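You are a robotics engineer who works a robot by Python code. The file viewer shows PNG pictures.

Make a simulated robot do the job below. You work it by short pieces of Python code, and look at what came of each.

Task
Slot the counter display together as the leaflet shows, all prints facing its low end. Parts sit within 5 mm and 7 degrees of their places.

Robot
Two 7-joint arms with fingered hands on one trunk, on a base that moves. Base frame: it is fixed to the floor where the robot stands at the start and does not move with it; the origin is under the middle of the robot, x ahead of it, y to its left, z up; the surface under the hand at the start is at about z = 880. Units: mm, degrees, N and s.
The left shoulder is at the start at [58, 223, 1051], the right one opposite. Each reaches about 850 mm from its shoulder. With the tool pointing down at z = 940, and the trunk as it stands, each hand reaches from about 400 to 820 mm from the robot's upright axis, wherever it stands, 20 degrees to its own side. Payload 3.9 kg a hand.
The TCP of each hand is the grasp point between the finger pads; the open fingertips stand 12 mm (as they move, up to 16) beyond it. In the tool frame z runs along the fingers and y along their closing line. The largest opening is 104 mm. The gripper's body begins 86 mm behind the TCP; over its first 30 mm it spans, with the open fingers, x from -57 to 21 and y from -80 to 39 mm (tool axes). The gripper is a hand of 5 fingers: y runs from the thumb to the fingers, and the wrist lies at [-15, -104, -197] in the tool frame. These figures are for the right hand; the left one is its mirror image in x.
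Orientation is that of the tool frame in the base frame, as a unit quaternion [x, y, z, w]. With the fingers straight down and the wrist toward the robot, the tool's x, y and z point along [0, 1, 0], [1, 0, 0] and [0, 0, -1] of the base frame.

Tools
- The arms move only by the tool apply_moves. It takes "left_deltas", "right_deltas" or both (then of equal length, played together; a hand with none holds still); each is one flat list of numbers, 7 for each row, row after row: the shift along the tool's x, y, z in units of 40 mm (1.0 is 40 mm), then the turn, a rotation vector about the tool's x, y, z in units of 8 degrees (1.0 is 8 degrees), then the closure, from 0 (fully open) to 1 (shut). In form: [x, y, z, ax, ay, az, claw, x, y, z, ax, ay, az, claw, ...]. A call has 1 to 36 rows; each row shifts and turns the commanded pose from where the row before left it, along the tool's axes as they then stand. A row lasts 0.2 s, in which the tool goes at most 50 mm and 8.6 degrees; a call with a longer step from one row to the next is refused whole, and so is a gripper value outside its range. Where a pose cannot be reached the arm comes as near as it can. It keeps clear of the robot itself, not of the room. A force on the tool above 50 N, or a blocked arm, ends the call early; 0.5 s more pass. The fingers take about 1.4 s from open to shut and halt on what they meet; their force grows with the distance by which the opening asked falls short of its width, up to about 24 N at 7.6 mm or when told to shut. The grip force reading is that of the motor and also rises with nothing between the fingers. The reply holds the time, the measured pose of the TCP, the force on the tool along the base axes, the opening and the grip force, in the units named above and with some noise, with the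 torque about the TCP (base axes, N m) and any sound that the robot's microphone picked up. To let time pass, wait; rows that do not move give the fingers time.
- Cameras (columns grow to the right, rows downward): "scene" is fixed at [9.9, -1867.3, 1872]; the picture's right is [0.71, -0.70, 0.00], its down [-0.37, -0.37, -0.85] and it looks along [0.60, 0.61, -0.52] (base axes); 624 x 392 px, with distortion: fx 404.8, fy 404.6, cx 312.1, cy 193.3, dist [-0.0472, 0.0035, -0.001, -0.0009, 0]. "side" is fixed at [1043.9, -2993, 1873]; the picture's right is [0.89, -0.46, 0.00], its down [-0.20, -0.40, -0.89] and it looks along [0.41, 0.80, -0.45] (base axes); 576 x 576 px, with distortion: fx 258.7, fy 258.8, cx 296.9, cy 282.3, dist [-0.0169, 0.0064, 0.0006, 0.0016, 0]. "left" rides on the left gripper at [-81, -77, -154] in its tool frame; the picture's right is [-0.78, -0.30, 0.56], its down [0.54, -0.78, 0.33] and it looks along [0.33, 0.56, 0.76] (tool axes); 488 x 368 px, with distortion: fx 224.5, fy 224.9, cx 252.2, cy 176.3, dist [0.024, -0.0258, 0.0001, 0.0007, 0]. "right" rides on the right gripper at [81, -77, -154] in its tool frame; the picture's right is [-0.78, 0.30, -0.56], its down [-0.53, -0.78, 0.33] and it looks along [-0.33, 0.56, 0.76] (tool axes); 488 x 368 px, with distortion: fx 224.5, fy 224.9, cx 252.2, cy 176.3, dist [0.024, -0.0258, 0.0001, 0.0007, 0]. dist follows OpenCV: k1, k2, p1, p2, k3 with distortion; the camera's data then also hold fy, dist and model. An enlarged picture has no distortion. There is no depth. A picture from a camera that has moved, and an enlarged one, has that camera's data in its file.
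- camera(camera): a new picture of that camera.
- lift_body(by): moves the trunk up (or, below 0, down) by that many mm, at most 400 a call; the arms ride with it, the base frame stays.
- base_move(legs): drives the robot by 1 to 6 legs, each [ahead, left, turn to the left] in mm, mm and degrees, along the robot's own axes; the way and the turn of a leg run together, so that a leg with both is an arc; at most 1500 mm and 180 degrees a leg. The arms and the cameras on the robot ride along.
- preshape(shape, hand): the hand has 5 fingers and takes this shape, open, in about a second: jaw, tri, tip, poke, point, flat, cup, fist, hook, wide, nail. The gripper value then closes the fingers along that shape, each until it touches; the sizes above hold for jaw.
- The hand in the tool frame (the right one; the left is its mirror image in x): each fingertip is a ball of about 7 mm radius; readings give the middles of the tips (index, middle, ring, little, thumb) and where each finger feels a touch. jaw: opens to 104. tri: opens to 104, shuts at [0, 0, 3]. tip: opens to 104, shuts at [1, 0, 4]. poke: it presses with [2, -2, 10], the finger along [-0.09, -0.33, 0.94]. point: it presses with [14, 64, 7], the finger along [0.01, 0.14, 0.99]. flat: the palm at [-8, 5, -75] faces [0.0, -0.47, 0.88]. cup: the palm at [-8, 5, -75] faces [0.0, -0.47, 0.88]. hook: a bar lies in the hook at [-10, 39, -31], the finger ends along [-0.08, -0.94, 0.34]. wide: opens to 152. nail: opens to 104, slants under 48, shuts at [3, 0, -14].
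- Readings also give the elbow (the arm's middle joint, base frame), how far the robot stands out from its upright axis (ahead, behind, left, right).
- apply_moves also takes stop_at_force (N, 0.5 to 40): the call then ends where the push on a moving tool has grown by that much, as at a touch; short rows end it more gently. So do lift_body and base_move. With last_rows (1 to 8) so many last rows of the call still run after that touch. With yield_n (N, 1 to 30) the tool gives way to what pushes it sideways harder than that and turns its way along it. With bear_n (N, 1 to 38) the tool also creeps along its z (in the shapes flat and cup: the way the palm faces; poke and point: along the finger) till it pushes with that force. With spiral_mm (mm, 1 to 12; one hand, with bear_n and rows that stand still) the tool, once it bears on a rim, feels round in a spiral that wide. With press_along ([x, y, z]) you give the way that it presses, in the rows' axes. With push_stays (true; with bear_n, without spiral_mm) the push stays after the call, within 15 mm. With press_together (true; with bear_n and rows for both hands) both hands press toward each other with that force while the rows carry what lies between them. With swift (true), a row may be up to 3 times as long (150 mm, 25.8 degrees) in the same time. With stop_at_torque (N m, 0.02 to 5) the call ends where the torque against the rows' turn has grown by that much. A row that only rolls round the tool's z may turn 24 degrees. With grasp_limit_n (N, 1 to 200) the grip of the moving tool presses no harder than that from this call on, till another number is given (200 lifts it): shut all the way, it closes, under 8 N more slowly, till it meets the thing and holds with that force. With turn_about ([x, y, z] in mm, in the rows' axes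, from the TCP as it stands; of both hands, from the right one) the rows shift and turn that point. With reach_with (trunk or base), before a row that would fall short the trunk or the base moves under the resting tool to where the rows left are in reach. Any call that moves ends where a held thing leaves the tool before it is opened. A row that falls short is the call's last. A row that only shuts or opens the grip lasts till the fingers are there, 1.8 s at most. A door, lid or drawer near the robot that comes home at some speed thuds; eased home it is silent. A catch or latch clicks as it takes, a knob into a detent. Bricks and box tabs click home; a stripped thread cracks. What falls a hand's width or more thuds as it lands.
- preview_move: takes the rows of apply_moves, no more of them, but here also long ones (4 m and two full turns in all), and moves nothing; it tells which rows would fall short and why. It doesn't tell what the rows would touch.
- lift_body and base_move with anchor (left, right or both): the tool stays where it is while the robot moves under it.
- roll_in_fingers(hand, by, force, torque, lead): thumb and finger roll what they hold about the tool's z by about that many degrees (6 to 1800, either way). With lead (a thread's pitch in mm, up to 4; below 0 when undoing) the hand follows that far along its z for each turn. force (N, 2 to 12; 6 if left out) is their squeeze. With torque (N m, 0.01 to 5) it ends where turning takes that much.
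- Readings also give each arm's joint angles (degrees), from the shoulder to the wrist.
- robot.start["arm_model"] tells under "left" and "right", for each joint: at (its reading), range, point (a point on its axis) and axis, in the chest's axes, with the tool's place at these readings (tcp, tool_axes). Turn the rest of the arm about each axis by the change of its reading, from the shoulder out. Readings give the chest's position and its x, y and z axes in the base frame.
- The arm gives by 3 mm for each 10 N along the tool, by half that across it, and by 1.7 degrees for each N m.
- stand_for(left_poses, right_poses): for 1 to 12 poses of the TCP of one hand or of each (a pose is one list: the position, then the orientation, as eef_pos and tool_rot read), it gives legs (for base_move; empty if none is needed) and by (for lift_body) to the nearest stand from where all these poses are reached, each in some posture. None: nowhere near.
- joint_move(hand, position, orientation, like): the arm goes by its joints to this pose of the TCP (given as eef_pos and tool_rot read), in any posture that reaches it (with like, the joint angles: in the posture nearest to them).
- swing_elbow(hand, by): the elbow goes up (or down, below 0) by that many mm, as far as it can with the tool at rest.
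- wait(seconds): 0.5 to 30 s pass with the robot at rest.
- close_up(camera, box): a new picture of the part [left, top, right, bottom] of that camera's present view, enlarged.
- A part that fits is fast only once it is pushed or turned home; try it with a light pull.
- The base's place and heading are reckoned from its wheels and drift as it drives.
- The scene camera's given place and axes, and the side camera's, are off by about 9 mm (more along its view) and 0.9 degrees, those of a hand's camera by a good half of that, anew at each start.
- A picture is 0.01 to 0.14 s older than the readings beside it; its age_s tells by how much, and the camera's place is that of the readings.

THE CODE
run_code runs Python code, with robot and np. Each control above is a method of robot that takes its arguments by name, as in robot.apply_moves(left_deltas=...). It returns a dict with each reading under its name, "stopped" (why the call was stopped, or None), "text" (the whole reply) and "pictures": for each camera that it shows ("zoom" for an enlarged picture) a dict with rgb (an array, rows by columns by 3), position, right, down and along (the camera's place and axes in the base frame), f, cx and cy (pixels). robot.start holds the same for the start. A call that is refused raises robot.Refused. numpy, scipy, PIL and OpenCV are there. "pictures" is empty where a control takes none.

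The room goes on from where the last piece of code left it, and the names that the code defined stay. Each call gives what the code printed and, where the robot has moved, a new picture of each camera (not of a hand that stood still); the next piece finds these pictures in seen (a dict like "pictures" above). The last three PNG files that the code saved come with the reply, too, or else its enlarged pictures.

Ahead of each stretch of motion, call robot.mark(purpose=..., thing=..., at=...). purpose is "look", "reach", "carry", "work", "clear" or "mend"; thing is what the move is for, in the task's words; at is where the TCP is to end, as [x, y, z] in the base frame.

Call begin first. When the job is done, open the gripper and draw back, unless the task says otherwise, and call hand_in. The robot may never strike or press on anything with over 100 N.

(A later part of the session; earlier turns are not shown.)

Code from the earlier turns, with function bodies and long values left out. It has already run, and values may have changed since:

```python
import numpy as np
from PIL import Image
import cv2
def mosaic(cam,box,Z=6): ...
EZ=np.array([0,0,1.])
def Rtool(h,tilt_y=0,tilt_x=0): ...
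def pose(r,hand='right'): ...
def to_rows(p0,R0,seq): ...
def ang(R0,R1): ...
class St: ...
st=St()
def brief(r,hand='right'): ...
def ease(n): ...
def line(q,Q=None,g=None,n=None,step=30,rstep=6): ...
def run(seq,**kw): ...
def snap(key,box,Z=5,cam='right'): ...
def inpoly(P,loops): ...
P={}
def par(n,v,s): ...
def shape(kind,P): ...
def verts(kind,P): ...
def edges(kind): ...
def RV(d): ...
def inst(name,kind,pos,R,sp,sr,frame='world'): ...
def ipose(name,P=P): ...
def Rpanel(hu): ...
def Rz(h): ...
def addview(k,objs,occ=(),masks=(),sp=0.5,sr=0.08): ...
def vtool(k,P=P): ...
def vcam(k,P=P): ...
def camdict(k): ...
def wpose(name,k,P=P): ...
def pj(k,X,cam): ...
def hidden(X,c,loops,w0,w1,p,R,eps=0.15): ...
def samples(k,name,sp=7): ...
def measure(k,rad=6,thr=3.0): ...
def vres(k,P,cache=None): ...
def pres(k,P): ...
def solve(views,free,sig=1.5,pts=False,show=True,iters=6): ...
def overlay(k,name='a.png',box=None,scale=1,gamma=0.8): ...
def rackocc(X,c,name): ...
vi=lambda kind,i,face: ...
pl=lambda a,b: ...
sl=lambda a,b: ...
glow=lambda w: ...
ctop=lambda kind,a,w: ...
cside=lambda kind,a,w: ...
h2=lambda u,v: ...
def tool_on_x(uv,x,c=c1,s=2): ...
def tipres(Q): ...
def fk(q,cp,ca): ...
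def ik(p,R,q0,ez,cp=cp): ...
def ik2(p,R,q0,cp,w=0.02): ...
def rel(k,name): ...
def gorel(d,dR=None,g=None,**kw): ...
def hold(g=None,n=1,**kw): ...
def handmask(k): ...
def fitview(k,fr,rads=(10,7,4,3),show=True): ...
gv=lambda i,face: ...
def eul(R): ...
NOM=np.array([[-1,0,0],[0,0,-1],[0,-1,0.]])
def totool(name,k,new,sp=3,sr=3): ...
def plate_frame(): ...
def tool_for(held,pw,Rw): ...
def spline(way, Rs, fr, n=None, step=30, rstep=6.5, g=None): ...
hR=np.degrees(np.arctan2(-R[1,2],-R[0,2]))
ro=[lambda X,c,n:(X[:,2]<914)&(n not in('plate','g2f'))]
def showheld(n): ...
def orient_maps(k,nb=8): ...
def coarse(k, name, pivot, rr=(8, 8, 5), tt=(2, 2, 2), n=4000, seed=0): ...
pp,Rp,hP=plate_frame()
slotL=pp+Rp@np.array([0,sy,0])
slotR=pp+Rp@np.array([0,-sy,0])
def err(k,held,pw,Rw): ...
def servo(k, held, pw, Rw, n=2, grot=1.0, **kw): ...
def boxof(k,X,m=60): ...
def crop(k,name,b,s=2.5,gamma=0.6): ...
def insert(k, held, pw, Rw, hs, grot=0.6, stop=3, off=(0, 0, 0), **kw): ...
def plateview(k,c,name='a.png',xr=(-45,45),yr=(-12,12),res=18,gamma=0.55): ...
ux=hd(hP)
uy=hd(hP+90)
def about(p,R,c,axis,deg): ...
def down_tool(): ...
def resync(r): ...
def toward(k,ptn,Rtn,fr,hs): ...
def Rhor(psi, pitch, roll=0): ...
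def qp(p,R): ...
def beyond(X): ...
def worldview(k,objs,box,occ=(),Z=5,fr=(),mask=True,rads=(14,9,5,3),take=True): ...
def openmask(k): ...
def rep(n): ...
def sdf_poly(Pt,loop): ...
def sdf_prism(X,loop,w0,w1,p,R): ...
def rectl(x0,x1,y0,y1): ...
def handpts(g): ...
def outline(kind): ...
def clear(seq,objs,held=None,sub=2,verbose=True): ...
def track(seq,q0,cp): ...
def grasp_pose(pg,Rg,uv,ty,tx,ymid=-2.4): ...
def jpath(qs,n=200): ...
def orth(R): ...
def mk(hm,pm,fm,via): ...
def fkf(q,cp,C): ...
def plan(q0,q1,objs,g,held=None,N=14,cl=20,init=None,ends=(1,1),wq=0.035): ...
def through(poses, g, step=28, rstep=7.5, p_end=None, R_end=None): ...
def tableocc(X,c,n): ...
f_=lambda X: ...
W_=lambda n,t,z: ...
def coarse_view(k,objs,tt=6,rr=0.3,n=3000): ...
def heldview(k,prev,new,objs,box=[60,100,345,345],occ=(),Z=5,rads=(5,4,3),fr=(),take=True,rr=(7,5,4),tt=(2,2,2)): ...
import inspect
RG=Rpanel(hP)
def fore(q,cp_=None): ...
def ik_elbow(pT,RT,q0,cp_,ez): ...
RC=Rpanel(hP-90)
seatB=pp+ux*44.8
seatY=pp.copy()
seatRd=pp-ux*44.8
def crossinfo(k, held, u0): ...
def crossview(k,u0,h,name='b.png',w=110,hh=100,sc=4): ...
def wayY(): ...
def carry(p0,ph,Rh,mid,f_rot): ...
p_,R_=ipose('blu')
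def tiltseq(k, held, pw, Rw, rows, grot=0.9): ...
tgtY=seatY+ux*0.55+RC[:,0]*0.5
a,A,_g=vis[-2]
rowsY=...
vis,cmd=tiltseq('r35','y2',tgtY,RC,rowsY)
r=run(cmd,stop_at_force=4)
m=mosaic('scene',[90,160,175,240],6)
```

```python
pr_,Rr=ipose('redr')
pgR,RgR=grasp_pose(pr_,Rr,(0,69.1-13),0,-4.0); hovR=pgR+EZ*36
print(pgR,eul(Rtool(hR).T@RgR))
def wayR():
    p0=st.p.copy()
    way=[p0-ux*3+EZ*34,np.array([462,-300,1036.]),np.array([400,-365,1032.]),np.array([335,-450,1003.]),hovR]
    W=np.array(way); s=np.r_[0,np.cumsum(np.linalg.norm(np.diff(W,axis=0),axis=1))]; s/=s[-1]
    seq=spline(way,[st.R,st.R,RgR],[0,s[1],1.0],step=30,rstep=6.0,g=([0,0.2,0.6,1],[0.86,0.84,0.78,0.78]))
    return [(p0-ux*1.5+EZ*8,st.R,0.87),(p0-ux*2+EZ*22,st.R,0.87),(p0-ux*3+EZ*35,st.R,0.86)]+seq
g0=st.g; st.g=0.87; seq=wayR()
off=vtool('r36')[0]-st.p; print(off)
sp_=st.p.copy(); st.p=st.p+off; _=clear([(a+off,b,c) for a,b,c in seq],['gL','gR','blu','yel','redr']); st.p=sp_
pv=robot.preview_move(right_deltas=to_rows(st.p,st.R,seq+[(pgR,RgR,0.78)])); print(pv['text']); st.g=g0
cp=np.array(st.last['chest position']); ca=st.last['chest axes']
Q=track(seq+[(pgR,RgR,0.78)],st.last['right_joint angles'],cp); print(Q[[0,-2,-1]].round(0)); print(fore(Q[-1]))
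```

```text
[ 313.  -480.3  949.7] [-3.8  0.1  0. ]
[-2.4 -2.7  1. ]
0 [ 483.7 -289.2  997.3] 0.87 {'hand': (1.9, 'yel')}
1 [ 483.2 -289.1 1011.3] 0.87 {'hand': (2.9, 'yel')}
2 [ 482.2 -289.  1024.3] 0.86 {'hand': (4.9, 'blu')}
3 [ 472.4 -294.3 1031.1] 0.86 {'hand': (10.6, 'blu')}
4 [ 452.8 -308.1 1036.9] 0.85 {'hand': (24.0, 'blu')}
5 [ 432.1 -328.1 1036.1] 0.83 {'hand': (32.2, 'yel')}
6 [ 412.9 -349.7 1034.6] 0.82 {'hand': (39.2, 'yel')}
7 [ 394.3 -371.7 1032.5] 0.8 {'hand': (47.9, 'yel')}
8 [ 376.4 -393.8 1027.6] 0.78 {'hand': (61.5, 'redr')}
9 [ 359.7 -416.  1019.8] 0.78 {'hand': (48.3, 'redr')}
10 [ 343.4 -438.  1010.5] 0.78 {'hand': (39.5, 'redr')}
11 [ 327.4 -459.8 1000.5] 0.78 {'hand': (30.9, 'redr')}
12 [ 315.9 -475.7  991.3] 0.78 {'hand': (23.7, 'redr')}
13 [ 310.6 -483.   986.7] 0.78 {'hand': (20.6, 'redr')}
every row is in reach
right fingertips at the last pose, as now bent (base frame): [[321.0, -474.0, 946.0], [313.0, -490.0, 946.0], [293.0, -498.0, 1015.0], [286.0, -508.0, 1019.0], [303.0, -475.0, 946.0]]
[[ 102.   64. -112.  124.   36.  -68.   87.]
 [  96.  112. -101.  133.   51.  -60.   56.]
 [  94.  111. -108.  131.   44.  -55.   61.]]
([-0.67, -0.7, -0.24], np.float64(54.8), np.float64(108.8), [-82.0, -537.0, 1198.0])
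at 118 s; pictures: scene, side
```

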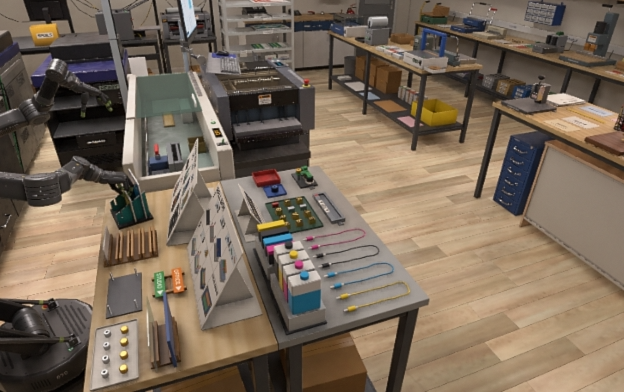

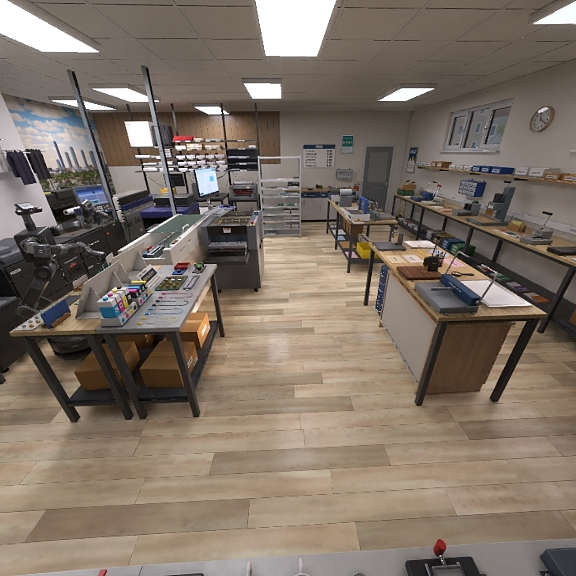

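```python
robot.mark(purpose='clear',thing='yellow panel',at=[float(x) for x in st.p+EZ*40])
r=hold(0.865)
print(r['right_fingertips'],r.get('right_touch'))
robot.mark(purpose='reach',thing='red panel',at=[float(x) for x in pgR])
seq=wayR(); p0=st.p.copy()
seq=[(p0-ux*2+EZ*5,st.R,0.865),(p0-ux*2.5+EZ*18,st.R,0.865),(p0-ux*3+EZ*33,st.R,0.86),(seq[3][0]+EZ*3,seq[3][1],0.86)]+seq[4:]
r=run(seq)
print(r['right_joint angles'],r['right_elbow'])
snap('r37',[60,100,380,350],5)
addview('r37',['redr'],ro,[openmask('r37')],sp=1.5,sr=0.15)
fitview('r37',['v_r37'],(14,9,5,3))
print('tool by vision',vtool('r37')[0], 'measured',pose(st.last)[0],'cmd',st.p)
print(rel('r37','redr')[0], eul(NOM@rel('r37','redr')[1]))
overlay('r37','a.png',None,0.7)
```

```text
t 119.2 stopped None | p [ 487.3 -286.9  987.8] cmd [ 487.5 -286.8  988.3] dR [0.07, -0.09, 0.01] | F [-0.5, 0.8, -0.1] T [-0.03, -0.01, 0.02] | open 13.5 grip 0.0
[[8.5, 14.2, 3.5], [-8.5, 14.2, 4.5], [-24.6, -7.7, -57.0], [-35.9, -9.1, -63.5], [-0.3, -14.5, 2.6]] [None, [-8.1, 50.4, -28.8], None, None, None]
t 123.1 stopped None | p [ 311.  -480.   984.8] cmd [ 313.  -480.3  985.7] dR [-0.17, -0.04, -0.25] | F [0.0, -0.3, 0.0] T [0.01, 0.0, -0.04] | open 21.8 grip 0.1
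[108.9, 113.8, -109.7, 133.9, 51.0, -65.4, 52.7] [-94.6, -531.5, 1168.0]
r37 n 86 med 0.09 p90 0.34
v_r37 [0.54, 0.25, -0.2, -0.03, -0.02, 0.02] +- [0.45, 0.33, 0.97, 0.13, 0.14, 0.08]
tool by vision [ 309.7 -478.   985.2] measured [ 311.  -480.   984.8] cmd [ 313.  -480.3  985.7]
[-0.7 95.3  1.9] [-4.  -0.1  0.4]
at 123 s; pictures: scene, right, side, a.png
```

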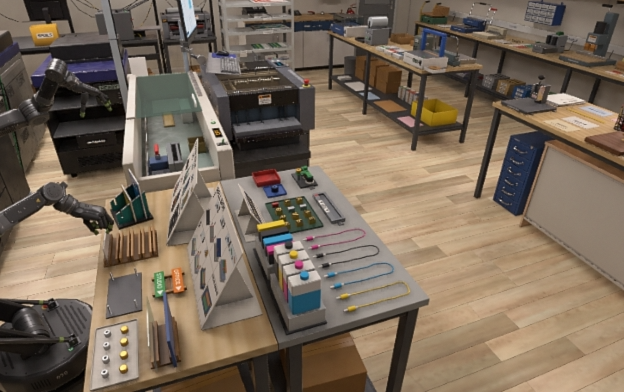

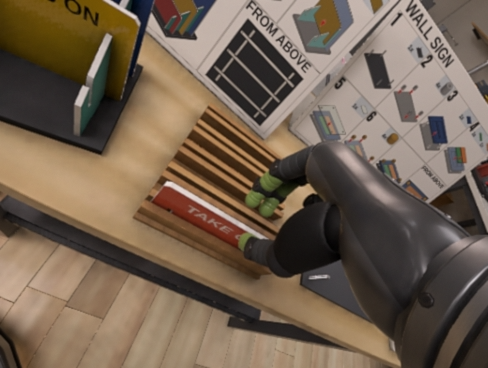

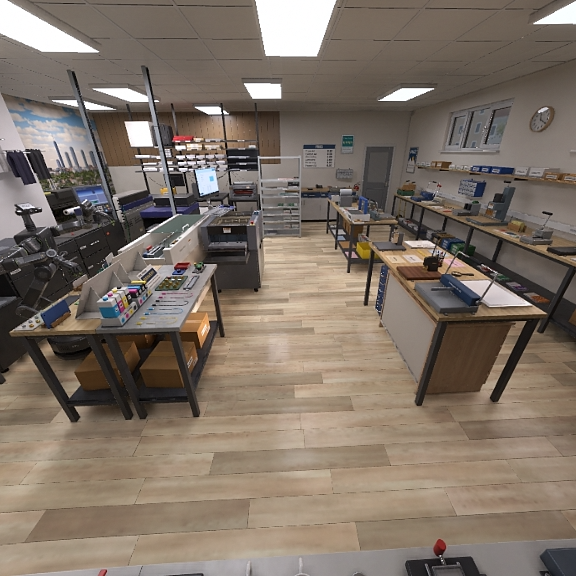

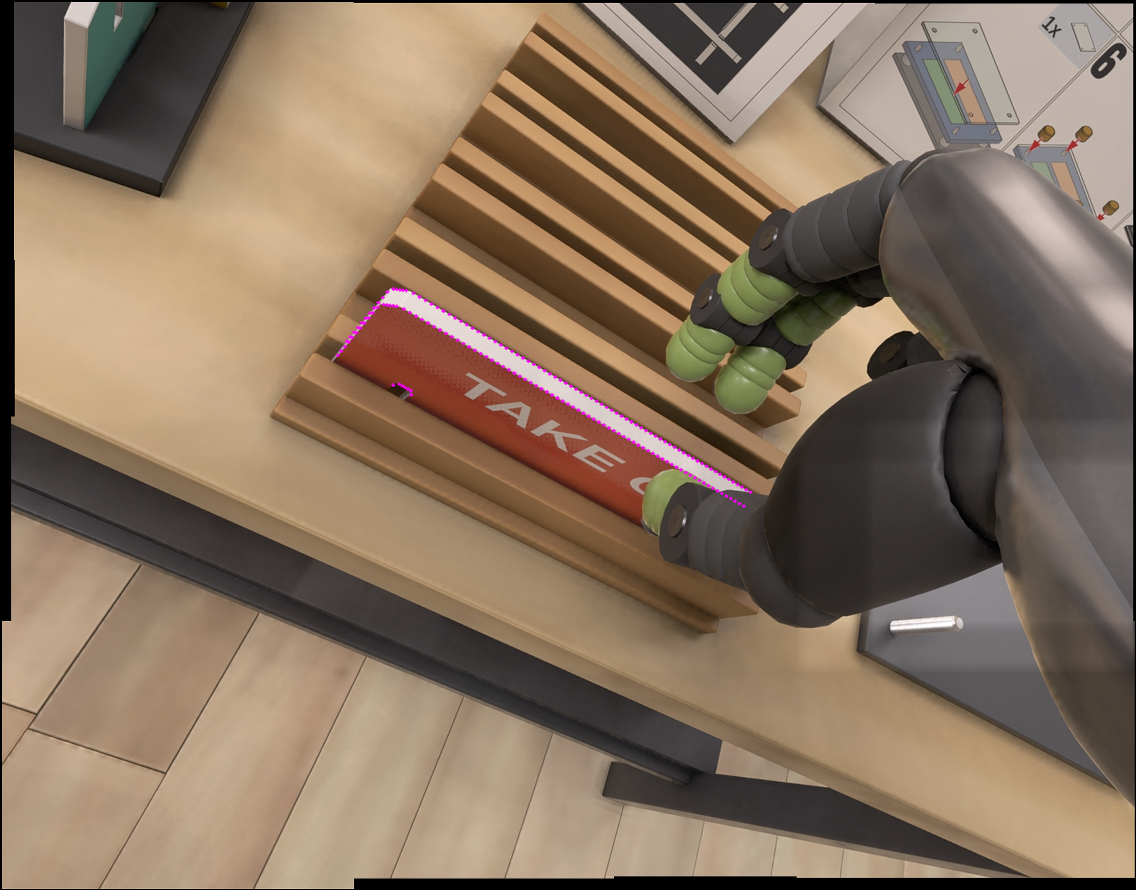

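```python
src=inspect.getsource(handpts).replace('((-9,33+.25*o,-33),9)','((-9,38.2+.25*o,-31),9)').replace('((9,30+.2*o,-32),9)','((9,34+.2*o,-31),9)').replace('((-9,19+o*.42,-7),8)','((-9,21+o*.42,-7),8)')
exec(src)
pgR,RgR=grasp_pose(pr_,Rr,(0,69.1-10.5),0,-4.0)
pt,Rt=vtool('r37'); d=(pgR-pt)*np.array([.6,.6,1]); print(d)
seq=[(st.p+d*np.array([f1,f1,f2]),st.R,st.g) for f1,f2 in((.5,.22),(1,.6),(1,.88),(1,1))]
r=run(seq)
r=hold(1.0,grasp_limit_n=9)
print(r['right_fingertips'],r.get('right_touch'))
snap('r38',[100,130,340,320],5)
p_,R_=ipose('redr'); inst('red2','red',p_,R_,[1.5,1.5,0.5],[1.5,1,1])
addview('r38',['red2'],ro,[handmask('r38')],sp=1.0,sr=0.15)
fitview('r38',['v_r38','red2'],(12,8,5,3))
totool('red2','r38','d0'); showheld('d0')
overlay('r38','a.png',None,0.9)
tgtR=seatRd+ux*1.5+RC[:,0]*0.0
ph,Rh=tool_for('d0',tgtR+EZ*73,RC); print(ph,eul(Rtool(hP).T@Rh))
p0=st.p.copy()
midR=[p0+[10,7,58],ph-uy*160+EZ*4-ux*28,ph-uy*95+EZ*10-ux*9]
seq=carry(p0,ph,Rh,midR,0.6)
_=clear(seq,['gL','gR','blu','yel'],held='d0')
print(robot.preview_move(right_deltas=to_rows(st.p,st.R,seq))['text'])
vis=[(ph-EZ*73,Rh@RV([-13,0,0]),1.0)]
print(robot.preview_move(right_deltas=to_rows(st.p,st.R,seq+vis))['text'])
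Q=track(seq+vis,st.last['right_joint angles'],cp); print(Q[[0,-2,-1]].round(0)); print(fore(Q[-2]),fore(Q[-1]))
```

```text
[  2.   -1.3 -33. ]
t 124.4 stopped None | p [ 312.6 -480.9  952.1] cmd [ 315.  -481.6  952.7] dR [-0.1, -0.13, -0.25] | F [-0.1, -0.2, -0.7] T [0.02, 0.01, 0.01] | open 21.8 grip 0.0
t 126.1 stopped None | p [ 312.2 -479.9  951.2] cmd [ 315.  -481.6  952.7] dR [-0.1, -0.13, -0.25] | F [0.1, -1.0, -0.4] T [-0.03, 0.03, 0.0] | open 0.5 grip 9.4
[[7.3, 4.7, 4.5], [-8.5, 5.6, 4.0], [-25.1, -6.7, -60.8], [-35.4, -7.2, -66.8], [0.3, -9.5, 2.6]] [[7.8, 0.3, 4.5], [-9.2, 0.0, 3.4], None, None, [0.3, -5.3, 3.0]]
r38 n 55 med 0.57 p90 1.1
v_r38 [-0.54, 0.31, -1.22, 0.01, 0.03, -0.0] +- [0.9, 0.86, 0.91, 0.15, 0.15, 0.15]
red2 [312.14, -479.87, 890.28, 1.01, 0.04, -0.32] +- [1.12, 0.97, 0.49, 0.93, 0.27, 0.35]
d0 TCP in panel [-1.16, 61.34, 0.85] turn in tool [2.98, 0.55, -0.4]
[ 439.3 -279.2 1026. ] [-3.  -0.6  0.4]
0 [ 315.  -481.6  956.7] 1.0 {'hand': (33.0, 'rack'), 'held': (-17.0, 'rack')}
1 [ 315.  -481.6  966.7] 1.0 {'hand': (40.0, 'rack'), 'held': (-13.9, 'rack')}
2 [ 315.  -481.6  983.4] 1.0 {'hand': (53.3, 'rack'), 'held': (-0.8, 'rack')}
3 [ 320.3 -477.9 1004.2] 1.0 {'hand': (72.1, 'rack'), 'held': (18.0, 'rack')}
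4 [ 333.8 -468.8 1016.4] 1.0 {'hand': (88.6, 'rack'), 'held': (34.7, 'rack')}
5 [ 351.  -457.5 1022.7] 1.0 {'hand': (97.9, 'rack'), 'held': (44.1, 'rack')}
6 [ 368.2 -444.9 1026.9] 1.0 {'hand': (103.1, 'rack'), 'held': (39.8, 'gR')}
7 [ 383.1 -430.1 1030.2] 1.0 {'hand': (88.6, 'yel'), 'held': (26.7, 'gR')}
8 [ 394.5 -412.4 1032.9] 1.0 {'hand': (71.6, 'yel'), 'held': (22.1, 'gR')}
9 [ 403.9 -393.1 1035. ] 1.0 {'hand': (57.5, 'yel'), 'held': (22.4, 'gR')}
10 [ 412.7 -371.3 1036. ] 1.0 {'hand': (46.6, 'yel'), 'held': (21.2, 'gR')}
11 [ 420.8 -349.1 1035.4] 1.0 {'hand': (42.0, 'yel'), 'held': (18.9, 'gR')}
12 [ 428.  -326.8 1033.6] 1.0 {'hand': (38.7, 'yel'), 'held': (16.0, 'gR')}
13 [ 434.1 -304.2 1030.7] 1.0 {'hand': (35.2, 'yel'), 'held': (12.4, 'gR')}
14 [ 437.9 -287.2 1027.6] 1.0 {'hand': (32.5, 'yel'), 'held': (9.5, 'gR')}
15 [ 439.3 -279.2 1026. ] 1.0 {'hand': (31.2, 'yel'), 'held': (8.2, 'gR')}
every row is in reach
right fingertips at the last pose, as now bent (base frame): [[445.0, -272.0, 1022.0], [442.0, -288.0, 1022.0], [423.0, -300.0, 1086.0], [421.0, -311.0, 1093.0], [429.0, -277.0, 1022.0]]
every row is in reach
right fingertips at the last pose, as now bent (base frame): [[446.0, -272.0, 950.0], [442.0, -289.0, 950.0], [410.0, -298.0, 1010.0], [407.0, -308.0, 1015.0], [430.0, -277.0, 947.0]]
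[[ 109.  113. -116.  131.   46.  -60.   55.]
 [ 100.   68.  -98.  128.   54.  -77.   76.]
 [  84.   69. -104.  133.   19.  -72.   93.]]
([-0.92, -0.39, -0.04], np.float64(40.8), np.float64(108.8), [154.0, -520.0, 1227.0]) ([-0.93, -0.2, -0.3], np.float64(12.7), np.float64(108.8), [148.0, -523.0, 1188.0])
at 126 s; pictures: scene, right, side, a.png
```

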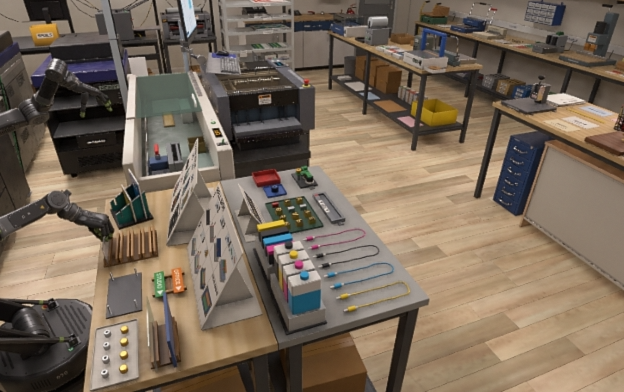

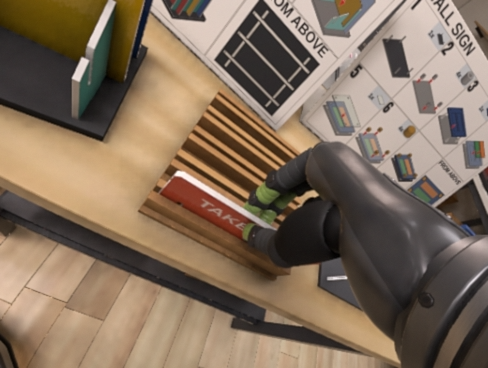

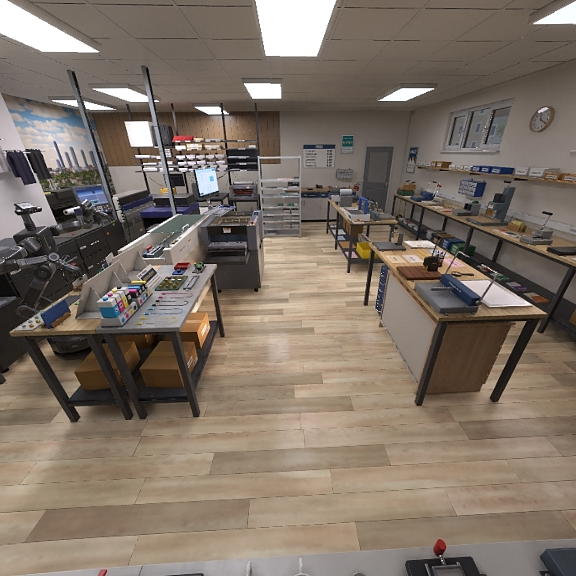

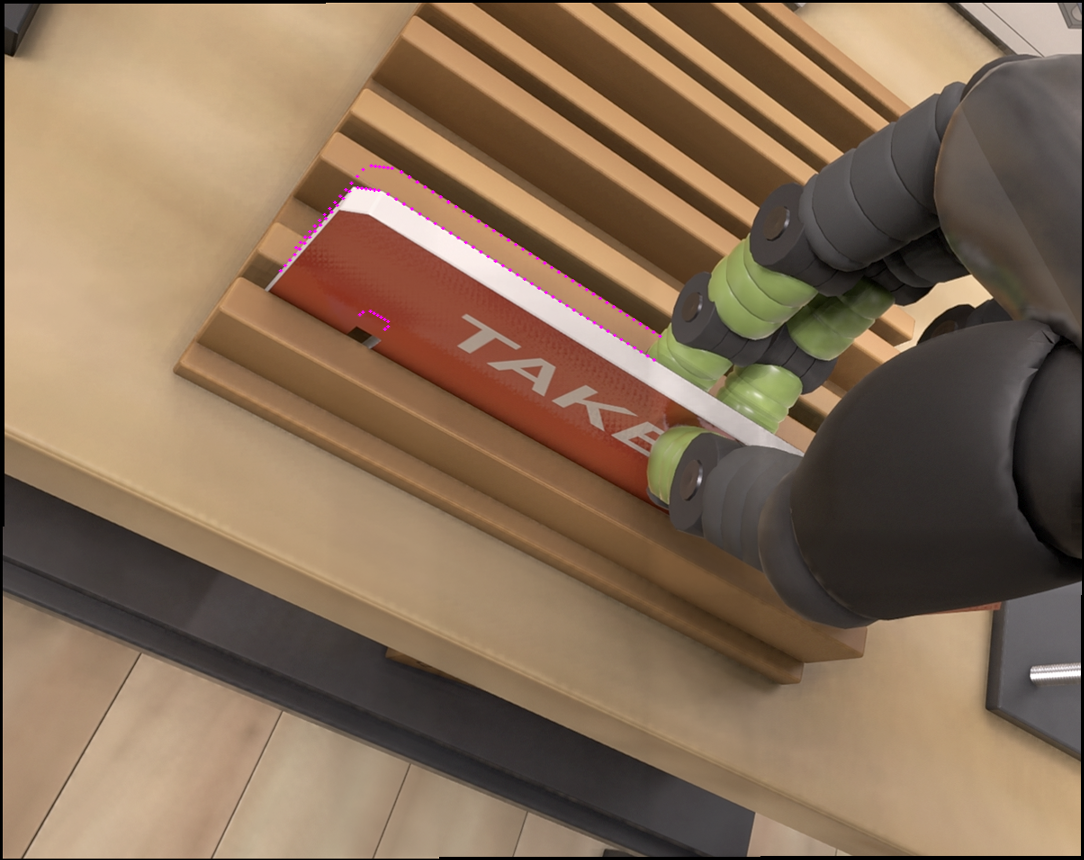

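```python
p_,R_=ipose('d0'); Rn=RV([6,0,0])@NOM
inst('d0i','red',np.array([0,-2.6,3.5])-Rn@np.array([-1,58.6,0]),Rn,3,3,'tool')
P['v_r38']=P['v_r37'].copy()
heldview('r38','d0i','d0',[],occ=ro,take=False,rr=(4,2,3),tt=(2,1.5,2))
overlay('r38','a.png',[150,100,1000,750],1.4)
print(wpose('d0','r38')[0]-pr_, eul(Rr.T@wpose('d0','r38')[1]))
```

```text
coarse d0 0.05 [-0.2 -1.  -0.2 -4.1  0.1 -0.3]
r38 n 80 med 0.09 p90 0.35
v_r38 [0.0, 0.0, 0.0, -0.0, -0.0, -0.0] +- [2.0, 2.0, 2.0, 0.2, 0.2, 0.2]
d0 [-0.91, -5.47, 62.33, -0.04, 0.06, -0.26] +- [0.22, 0.47, 1.33, 0.31, 0.14, 0.23]
d0 TCP in panel [-1.27, 62.47, -3.33] turn in tool [1.97, 0.35, -0.33]
[-1.1  0.   0.3] [ 2.  -0.  -0.1]
at 126 s; pictures: a.png
```

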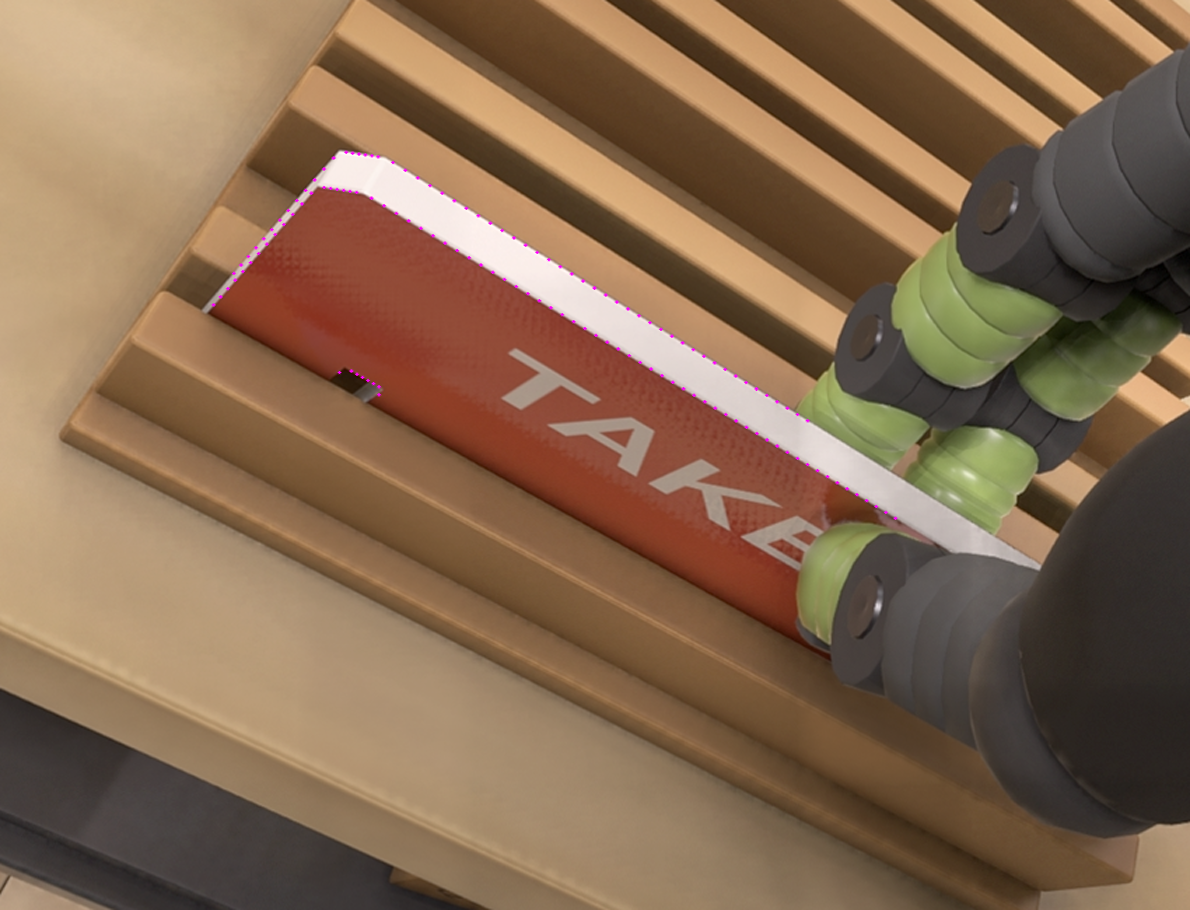

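```python
p_,R_=ipose('d0'); p2,R2=about(p_,R_,np.array([0,-3.0,3.5]),[1,0,0],2.5); inst('d0x','red',p2+[0,0.5,0],R2,4,4,'tool'); showheld('d0x')
ph,Rh=tool_for('d0x',tgtR+EZ*73,RC)
robot.mark(purpose='carry',thing='red panel',at=[float(x) for x in ph-EZ*73])
seq=carry(p0,ph,Rh,midR,0.6)
r=run(seq)
print(r['right_touch'],r['right_elbow'])
inst('yel','yellow',tgtY,RC,[0.6,0.6,0.3],[0.8,0.5,0.3])
heldview('r39','d0x','d1',['plate','gL','gR','blu','yel'],box=[70,90,370,335],rr=(5,4,4))
print(err('r39','d1',seatRd,RC)); crossinfo('r39','d1',-44.8)
overlay('r39','a.png',None,0.85); crossview('r39',-44.8,62)
```

```text
d0x TCP in panel [-1.28, 62.56, -2.67] turn in tool [4.47, 0.36, -0.32]
t 130.2 stopped None | p [ 441.7 -279.  1026.7] cmd [ 442.8 -279.8 1027.2] dR [-0.27, -0.02, -0.38] | F [0.8, -0.1, -1.3] T [-0.02, 0.01, 0.04] | open 0.0 grip 9.1
[[8.9, -0.7, 3.6], [-9.2, 0.6, 3.7], None, None, [0.0, -4.4, 3.3]] [153.4, -519.1, 1252.9]
coarse d1 0.23 [ 0.1 -0.5 -0.1 -0.3  0.6 -0.4]
coarse view 0.69 [-0.6 -3.   1.7  0.1 -0.2 -0. ]
r39 n 541 med 0.39 p90 1.35
v_r39 [-0.84, -3.16, 1.72, 0.16, -0.2, -0.09] +- [0.13, 0.09, 0.07, 0.04, 0.06, 0.03]
d1 [-0.16, -7.53, 62.74, -0.07, -0.02, -0.05] +- [0.14, 0.28, 0.88, 0.16, 0.09, 0.14]
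d1 TCP in panel [-1.24, 63.11, -2.93] turn in tool [4.19, 1.04, -0.71]
(array([ 1.9, 73.1,  1.5]), array([ 0.5, -0. , -0.6]))
gL mouth: du -2.11 dy -0.79 h 74.1 | slot top: du -2.35 dy -0.87
gR mouth: du -2.14 dy -1.28 h 72.6 | slot top: du -2.38 dy -1.45
at 130 s; pictures: scene, right, side, a.png, b.png
```

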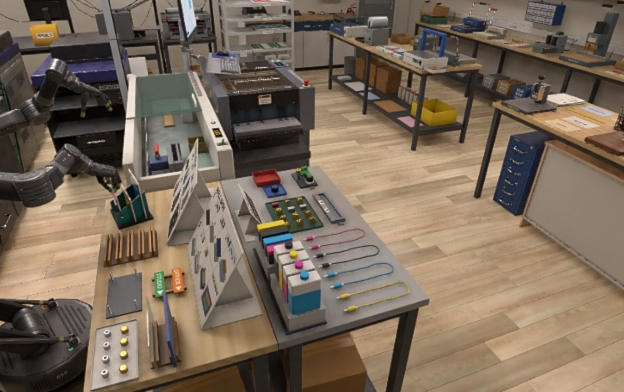

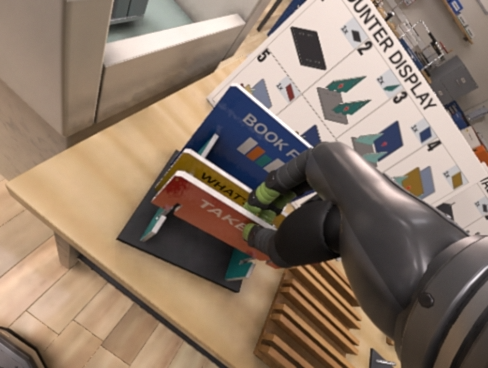

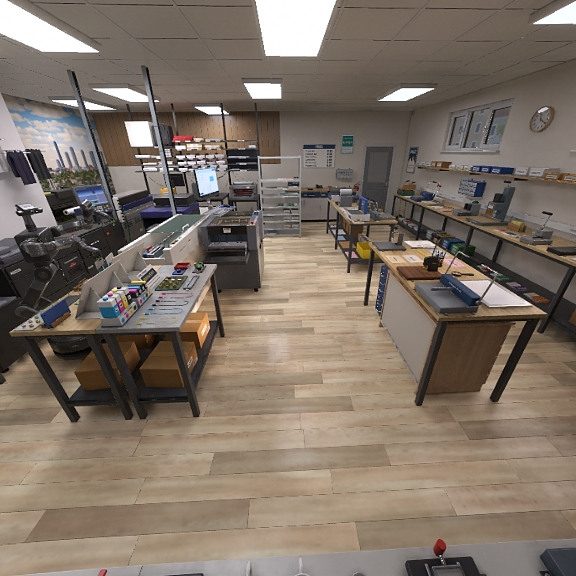

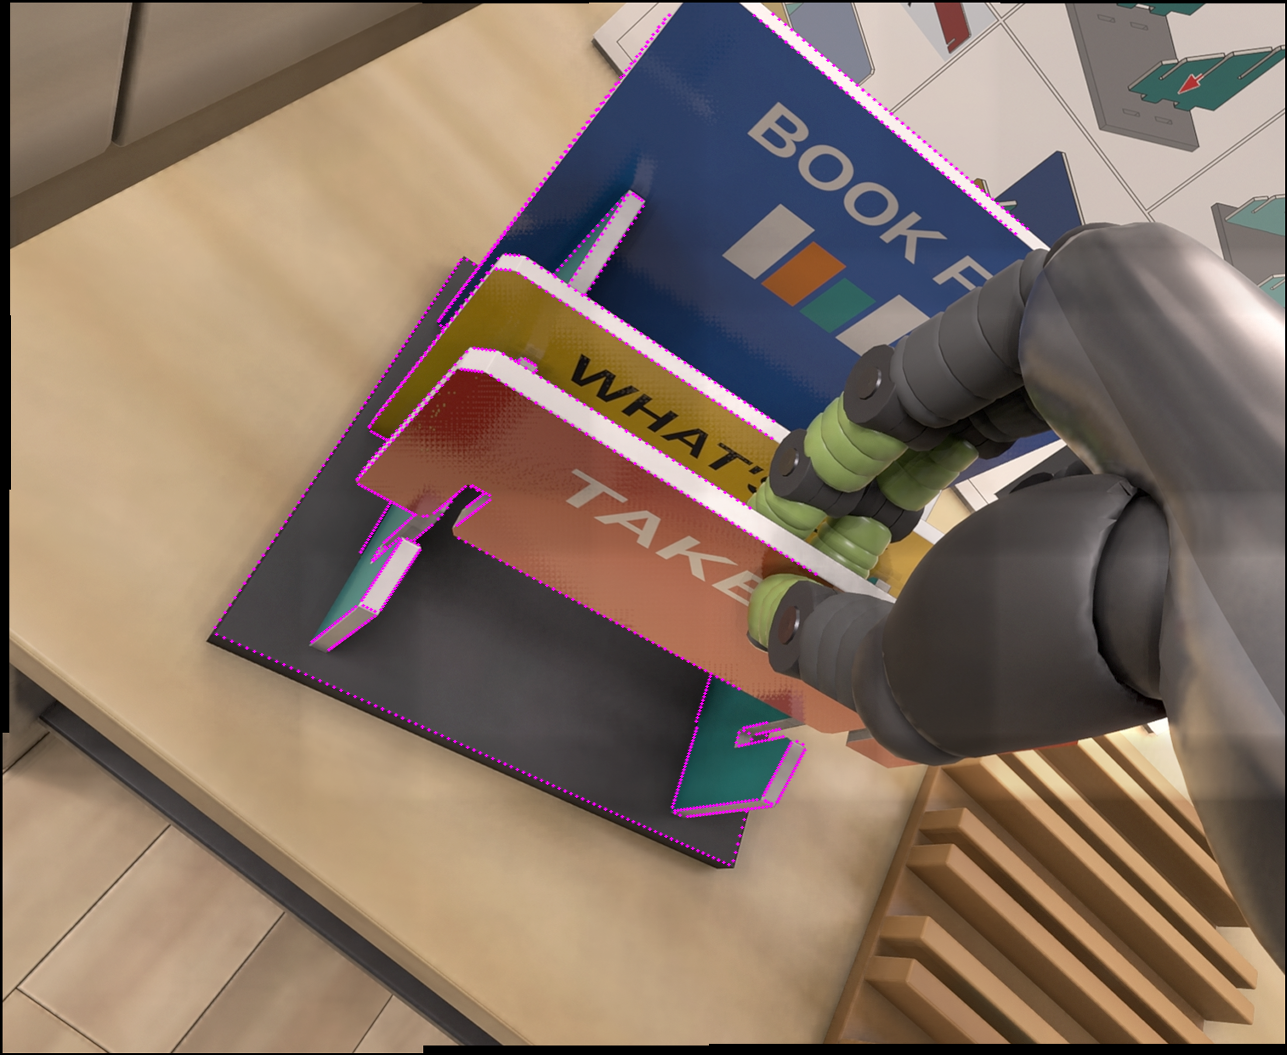

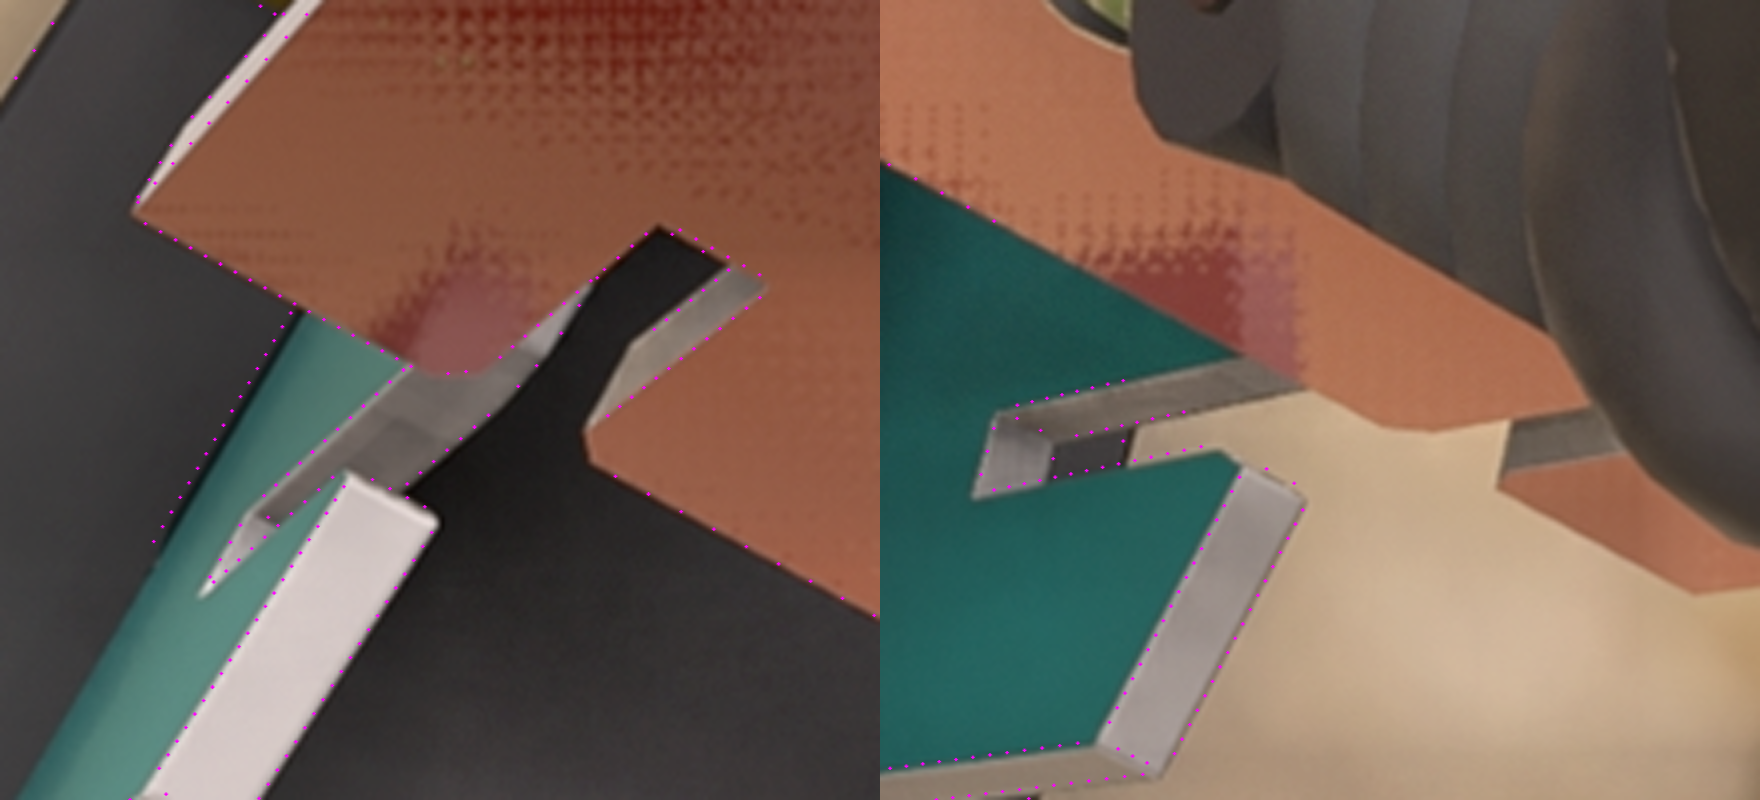

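```python
for n,s_ in (('gL',slotL),('gR',slotR)):
    inst(n,'green',s_.copy(),RG,[0.5,0.4,0.2],[1.0,0.4,0.2])
inst('blu','blue',seatB.copy(),RC,[0.8,0.8,0.3],[0.8,0.5,0.3]); inst('yel','yellow',seatY.copy(),RC,[0.8,0.8,0.3],[0.8,0.5,0.3])
fitview('r39',['v_r39','d1','gL','gR','blu','yel'],(8,6,4,3,3))
print(err('r39','d1',seatRd,RC)); crossinfo('r39','d1',-44.8)
print('blu',err('r39','blu',seatB,RC)); print('yel',err('r39','yel',seatY,RC))
for n,s_ in (('gL',slotL),('gR',slotR)): print(n,err('r39',n,s_,RG))
overlay('r39','a.png',[200,250,1200,1060],1.4); crossview('r39',-44.8,62)
def slot_target(u0):
    a=[ipose(n)[0]+ipose(n)[1]@np.array([u0,30,0]) for n in ('gL','gR')]; c=(a[0]+a[1])/2; c[2]=pp[2]
    v=a[1]-a[0]; return c,Rpanel(np.degrees(np.arctan2(v[1],v[0])))
tgtR,RCr=slot_target(-44.8); print(RC.T@(tgtR-seatRd),eul(RC.T@RCr))
rowsR=[(40,0,0),(35,0.3,0.3),(30,1.0,0.6),(26,2.5,0.8),(22,5,0.8),(17,8,0.6),(12,10.5,0.3),(6,12.5,0),(1,13.5,0),(-2,13.5,0),(-4.5,13.5,0)]
vis,cmd=tiltseq('r39','d1',tgtR,RCr,rowsR)
sp_=st.p.copy(); st.p=vtool('r39')[0]; _=clear(vis,['yel','blu','gL','gR']); st.p=sp_
```

```text
r39 n 552 med 0.15 p90 0.53
v_r39 [-0.11, -2.87, 0.18, 0.02, 0.0, -0.16] +- [0.32, 0.33, 0.27, 0.14, 0.14, 0.05]
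d1 [-0.16, -7.53, 62.74, -0.07, -0.02, -0.05] +- [0.14, 0.28, 0.88, 0.16, 0.09, 0.14]
gL [493.65, -229.93, 891.58, 0.07, 0.03, 0.07] +- [0.2, 0.17, 0.19, 0.18, 0.1, 0.16]
gR [471.46, -347.09, 891.59, -0.15, -0.22, 0.04] +- [0.16, 0.25, 0.19, 0.21, 0.27, 0.16]
blu [526.18, -296.79, 891.53, 0.55, -0.03, -0.02] +- [0.51, 0.79, 0.29, 0.21, 0.34, 0.23]
yel [482.69, -288.89, 891.64, 0.18, -0.01, -0.05] +- [0.31, 0.46, 0.29, 0.18, 0.2, 0.24]
r39 n 552 med 0.15 p90 0.53
v_r39 [-0.11, -2.87, 0.18, 0.02, 0.0, -0.16] +- [0.32, 0.33, 0.27, 0.14, 0.14, 0.05]
d1 [-0.16, -7.53, 62.74, -0.07, -0.02, -0.05] +- [0.14, 0.28, 0.88, 0.16, 0.09, 0.14]
gL [493.65, -229.93, 891.58, 0.07, 0.03, 0.07] +- [0.2, 0.17, 0.19, 0.18, 0.1, 0.16]
gR [471.46, -347.1, 891.59, -0.15, -0.22, 0.05] +- [0.16, 0.25, 0.19, 0.21, 0.27, 0.16]
blu [526.18, -296.79, 891.53, 0.55, -0.03, -0.02] +- [0.51, 0.79, 0.29, 0.21, 0.34, 0.23]
yel [482.68, -288.89, 891.64, 0.18, -0.01, -0.05] +- [0.31, 0.46, 0.29, 0.18, 0.2, 0.24]
(array([ 1.6, 71.6,  1.1]), array([ 0.3, -0.1, -0.5]))
gL mouth: du -0.94 dy -1.18 h 72.2 | slot top: du -1.04 dy -1.37
gR mouth: du -1.10 dy -2.42 h 71.2 | slot top: du -1.21 dy -2.72
blu (array([-0. , -0.1,  0.4]), array([ 0.6, -0. , -0. ]))
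yel (array([ 0.3,  0. , -0.2]), array([ 0.2, -0. , -0.1]))
gL (array([ 0.1, -0. ,  0.1]), array([0.1, 0. , 0.1]))
gR (array([-0. , -0. , -0.2]), array([-0.1, -0.2,  0.1]))
[-0.1  0.  -0. ] [ 0. -0.  0.]
0 [ 441.6 -279.5  994.7] 1.0 {'hand': (8.5, 'yel')}
1 [ 441.3 -279.4  989.7] 1.0 {'hand': (6.4, 'yel')}
2 [ 440.9 -279.4  984.8] 1.0 {'hand': (4.3, 'yel')}
3 [ 440.7 -279.3  980.8] 1.0 {'hand': (3.7, 'yel')}
4 [ 440.5 -279.3  976.9] 1.0 {'hand': (3.6, 'yel')}
5 [ 440.5 -279.3  972. ] 1.0 {'hand': (3.3, 'yel')}
6 [ 440.6 -279.3  967.1] 1.0 {'hand': (3.5, 'yel')}
7 [ 440.8 -279.3  961.1] 1.0 {'hand': (2.7, 'yel')}
8 [ 440.7 -279.3  956.1] 1.0 {'hand': (2.8, 'yel')}
9 [ 440.7 -279.3  953.1] 1.0 {'hand': (3.2, 'yel')}
10 [ 440.7 -279.3  950.6] 1.0 {'hand': (3.2, 'yel')}
at 130 s; pictures: a.png, b.png
```

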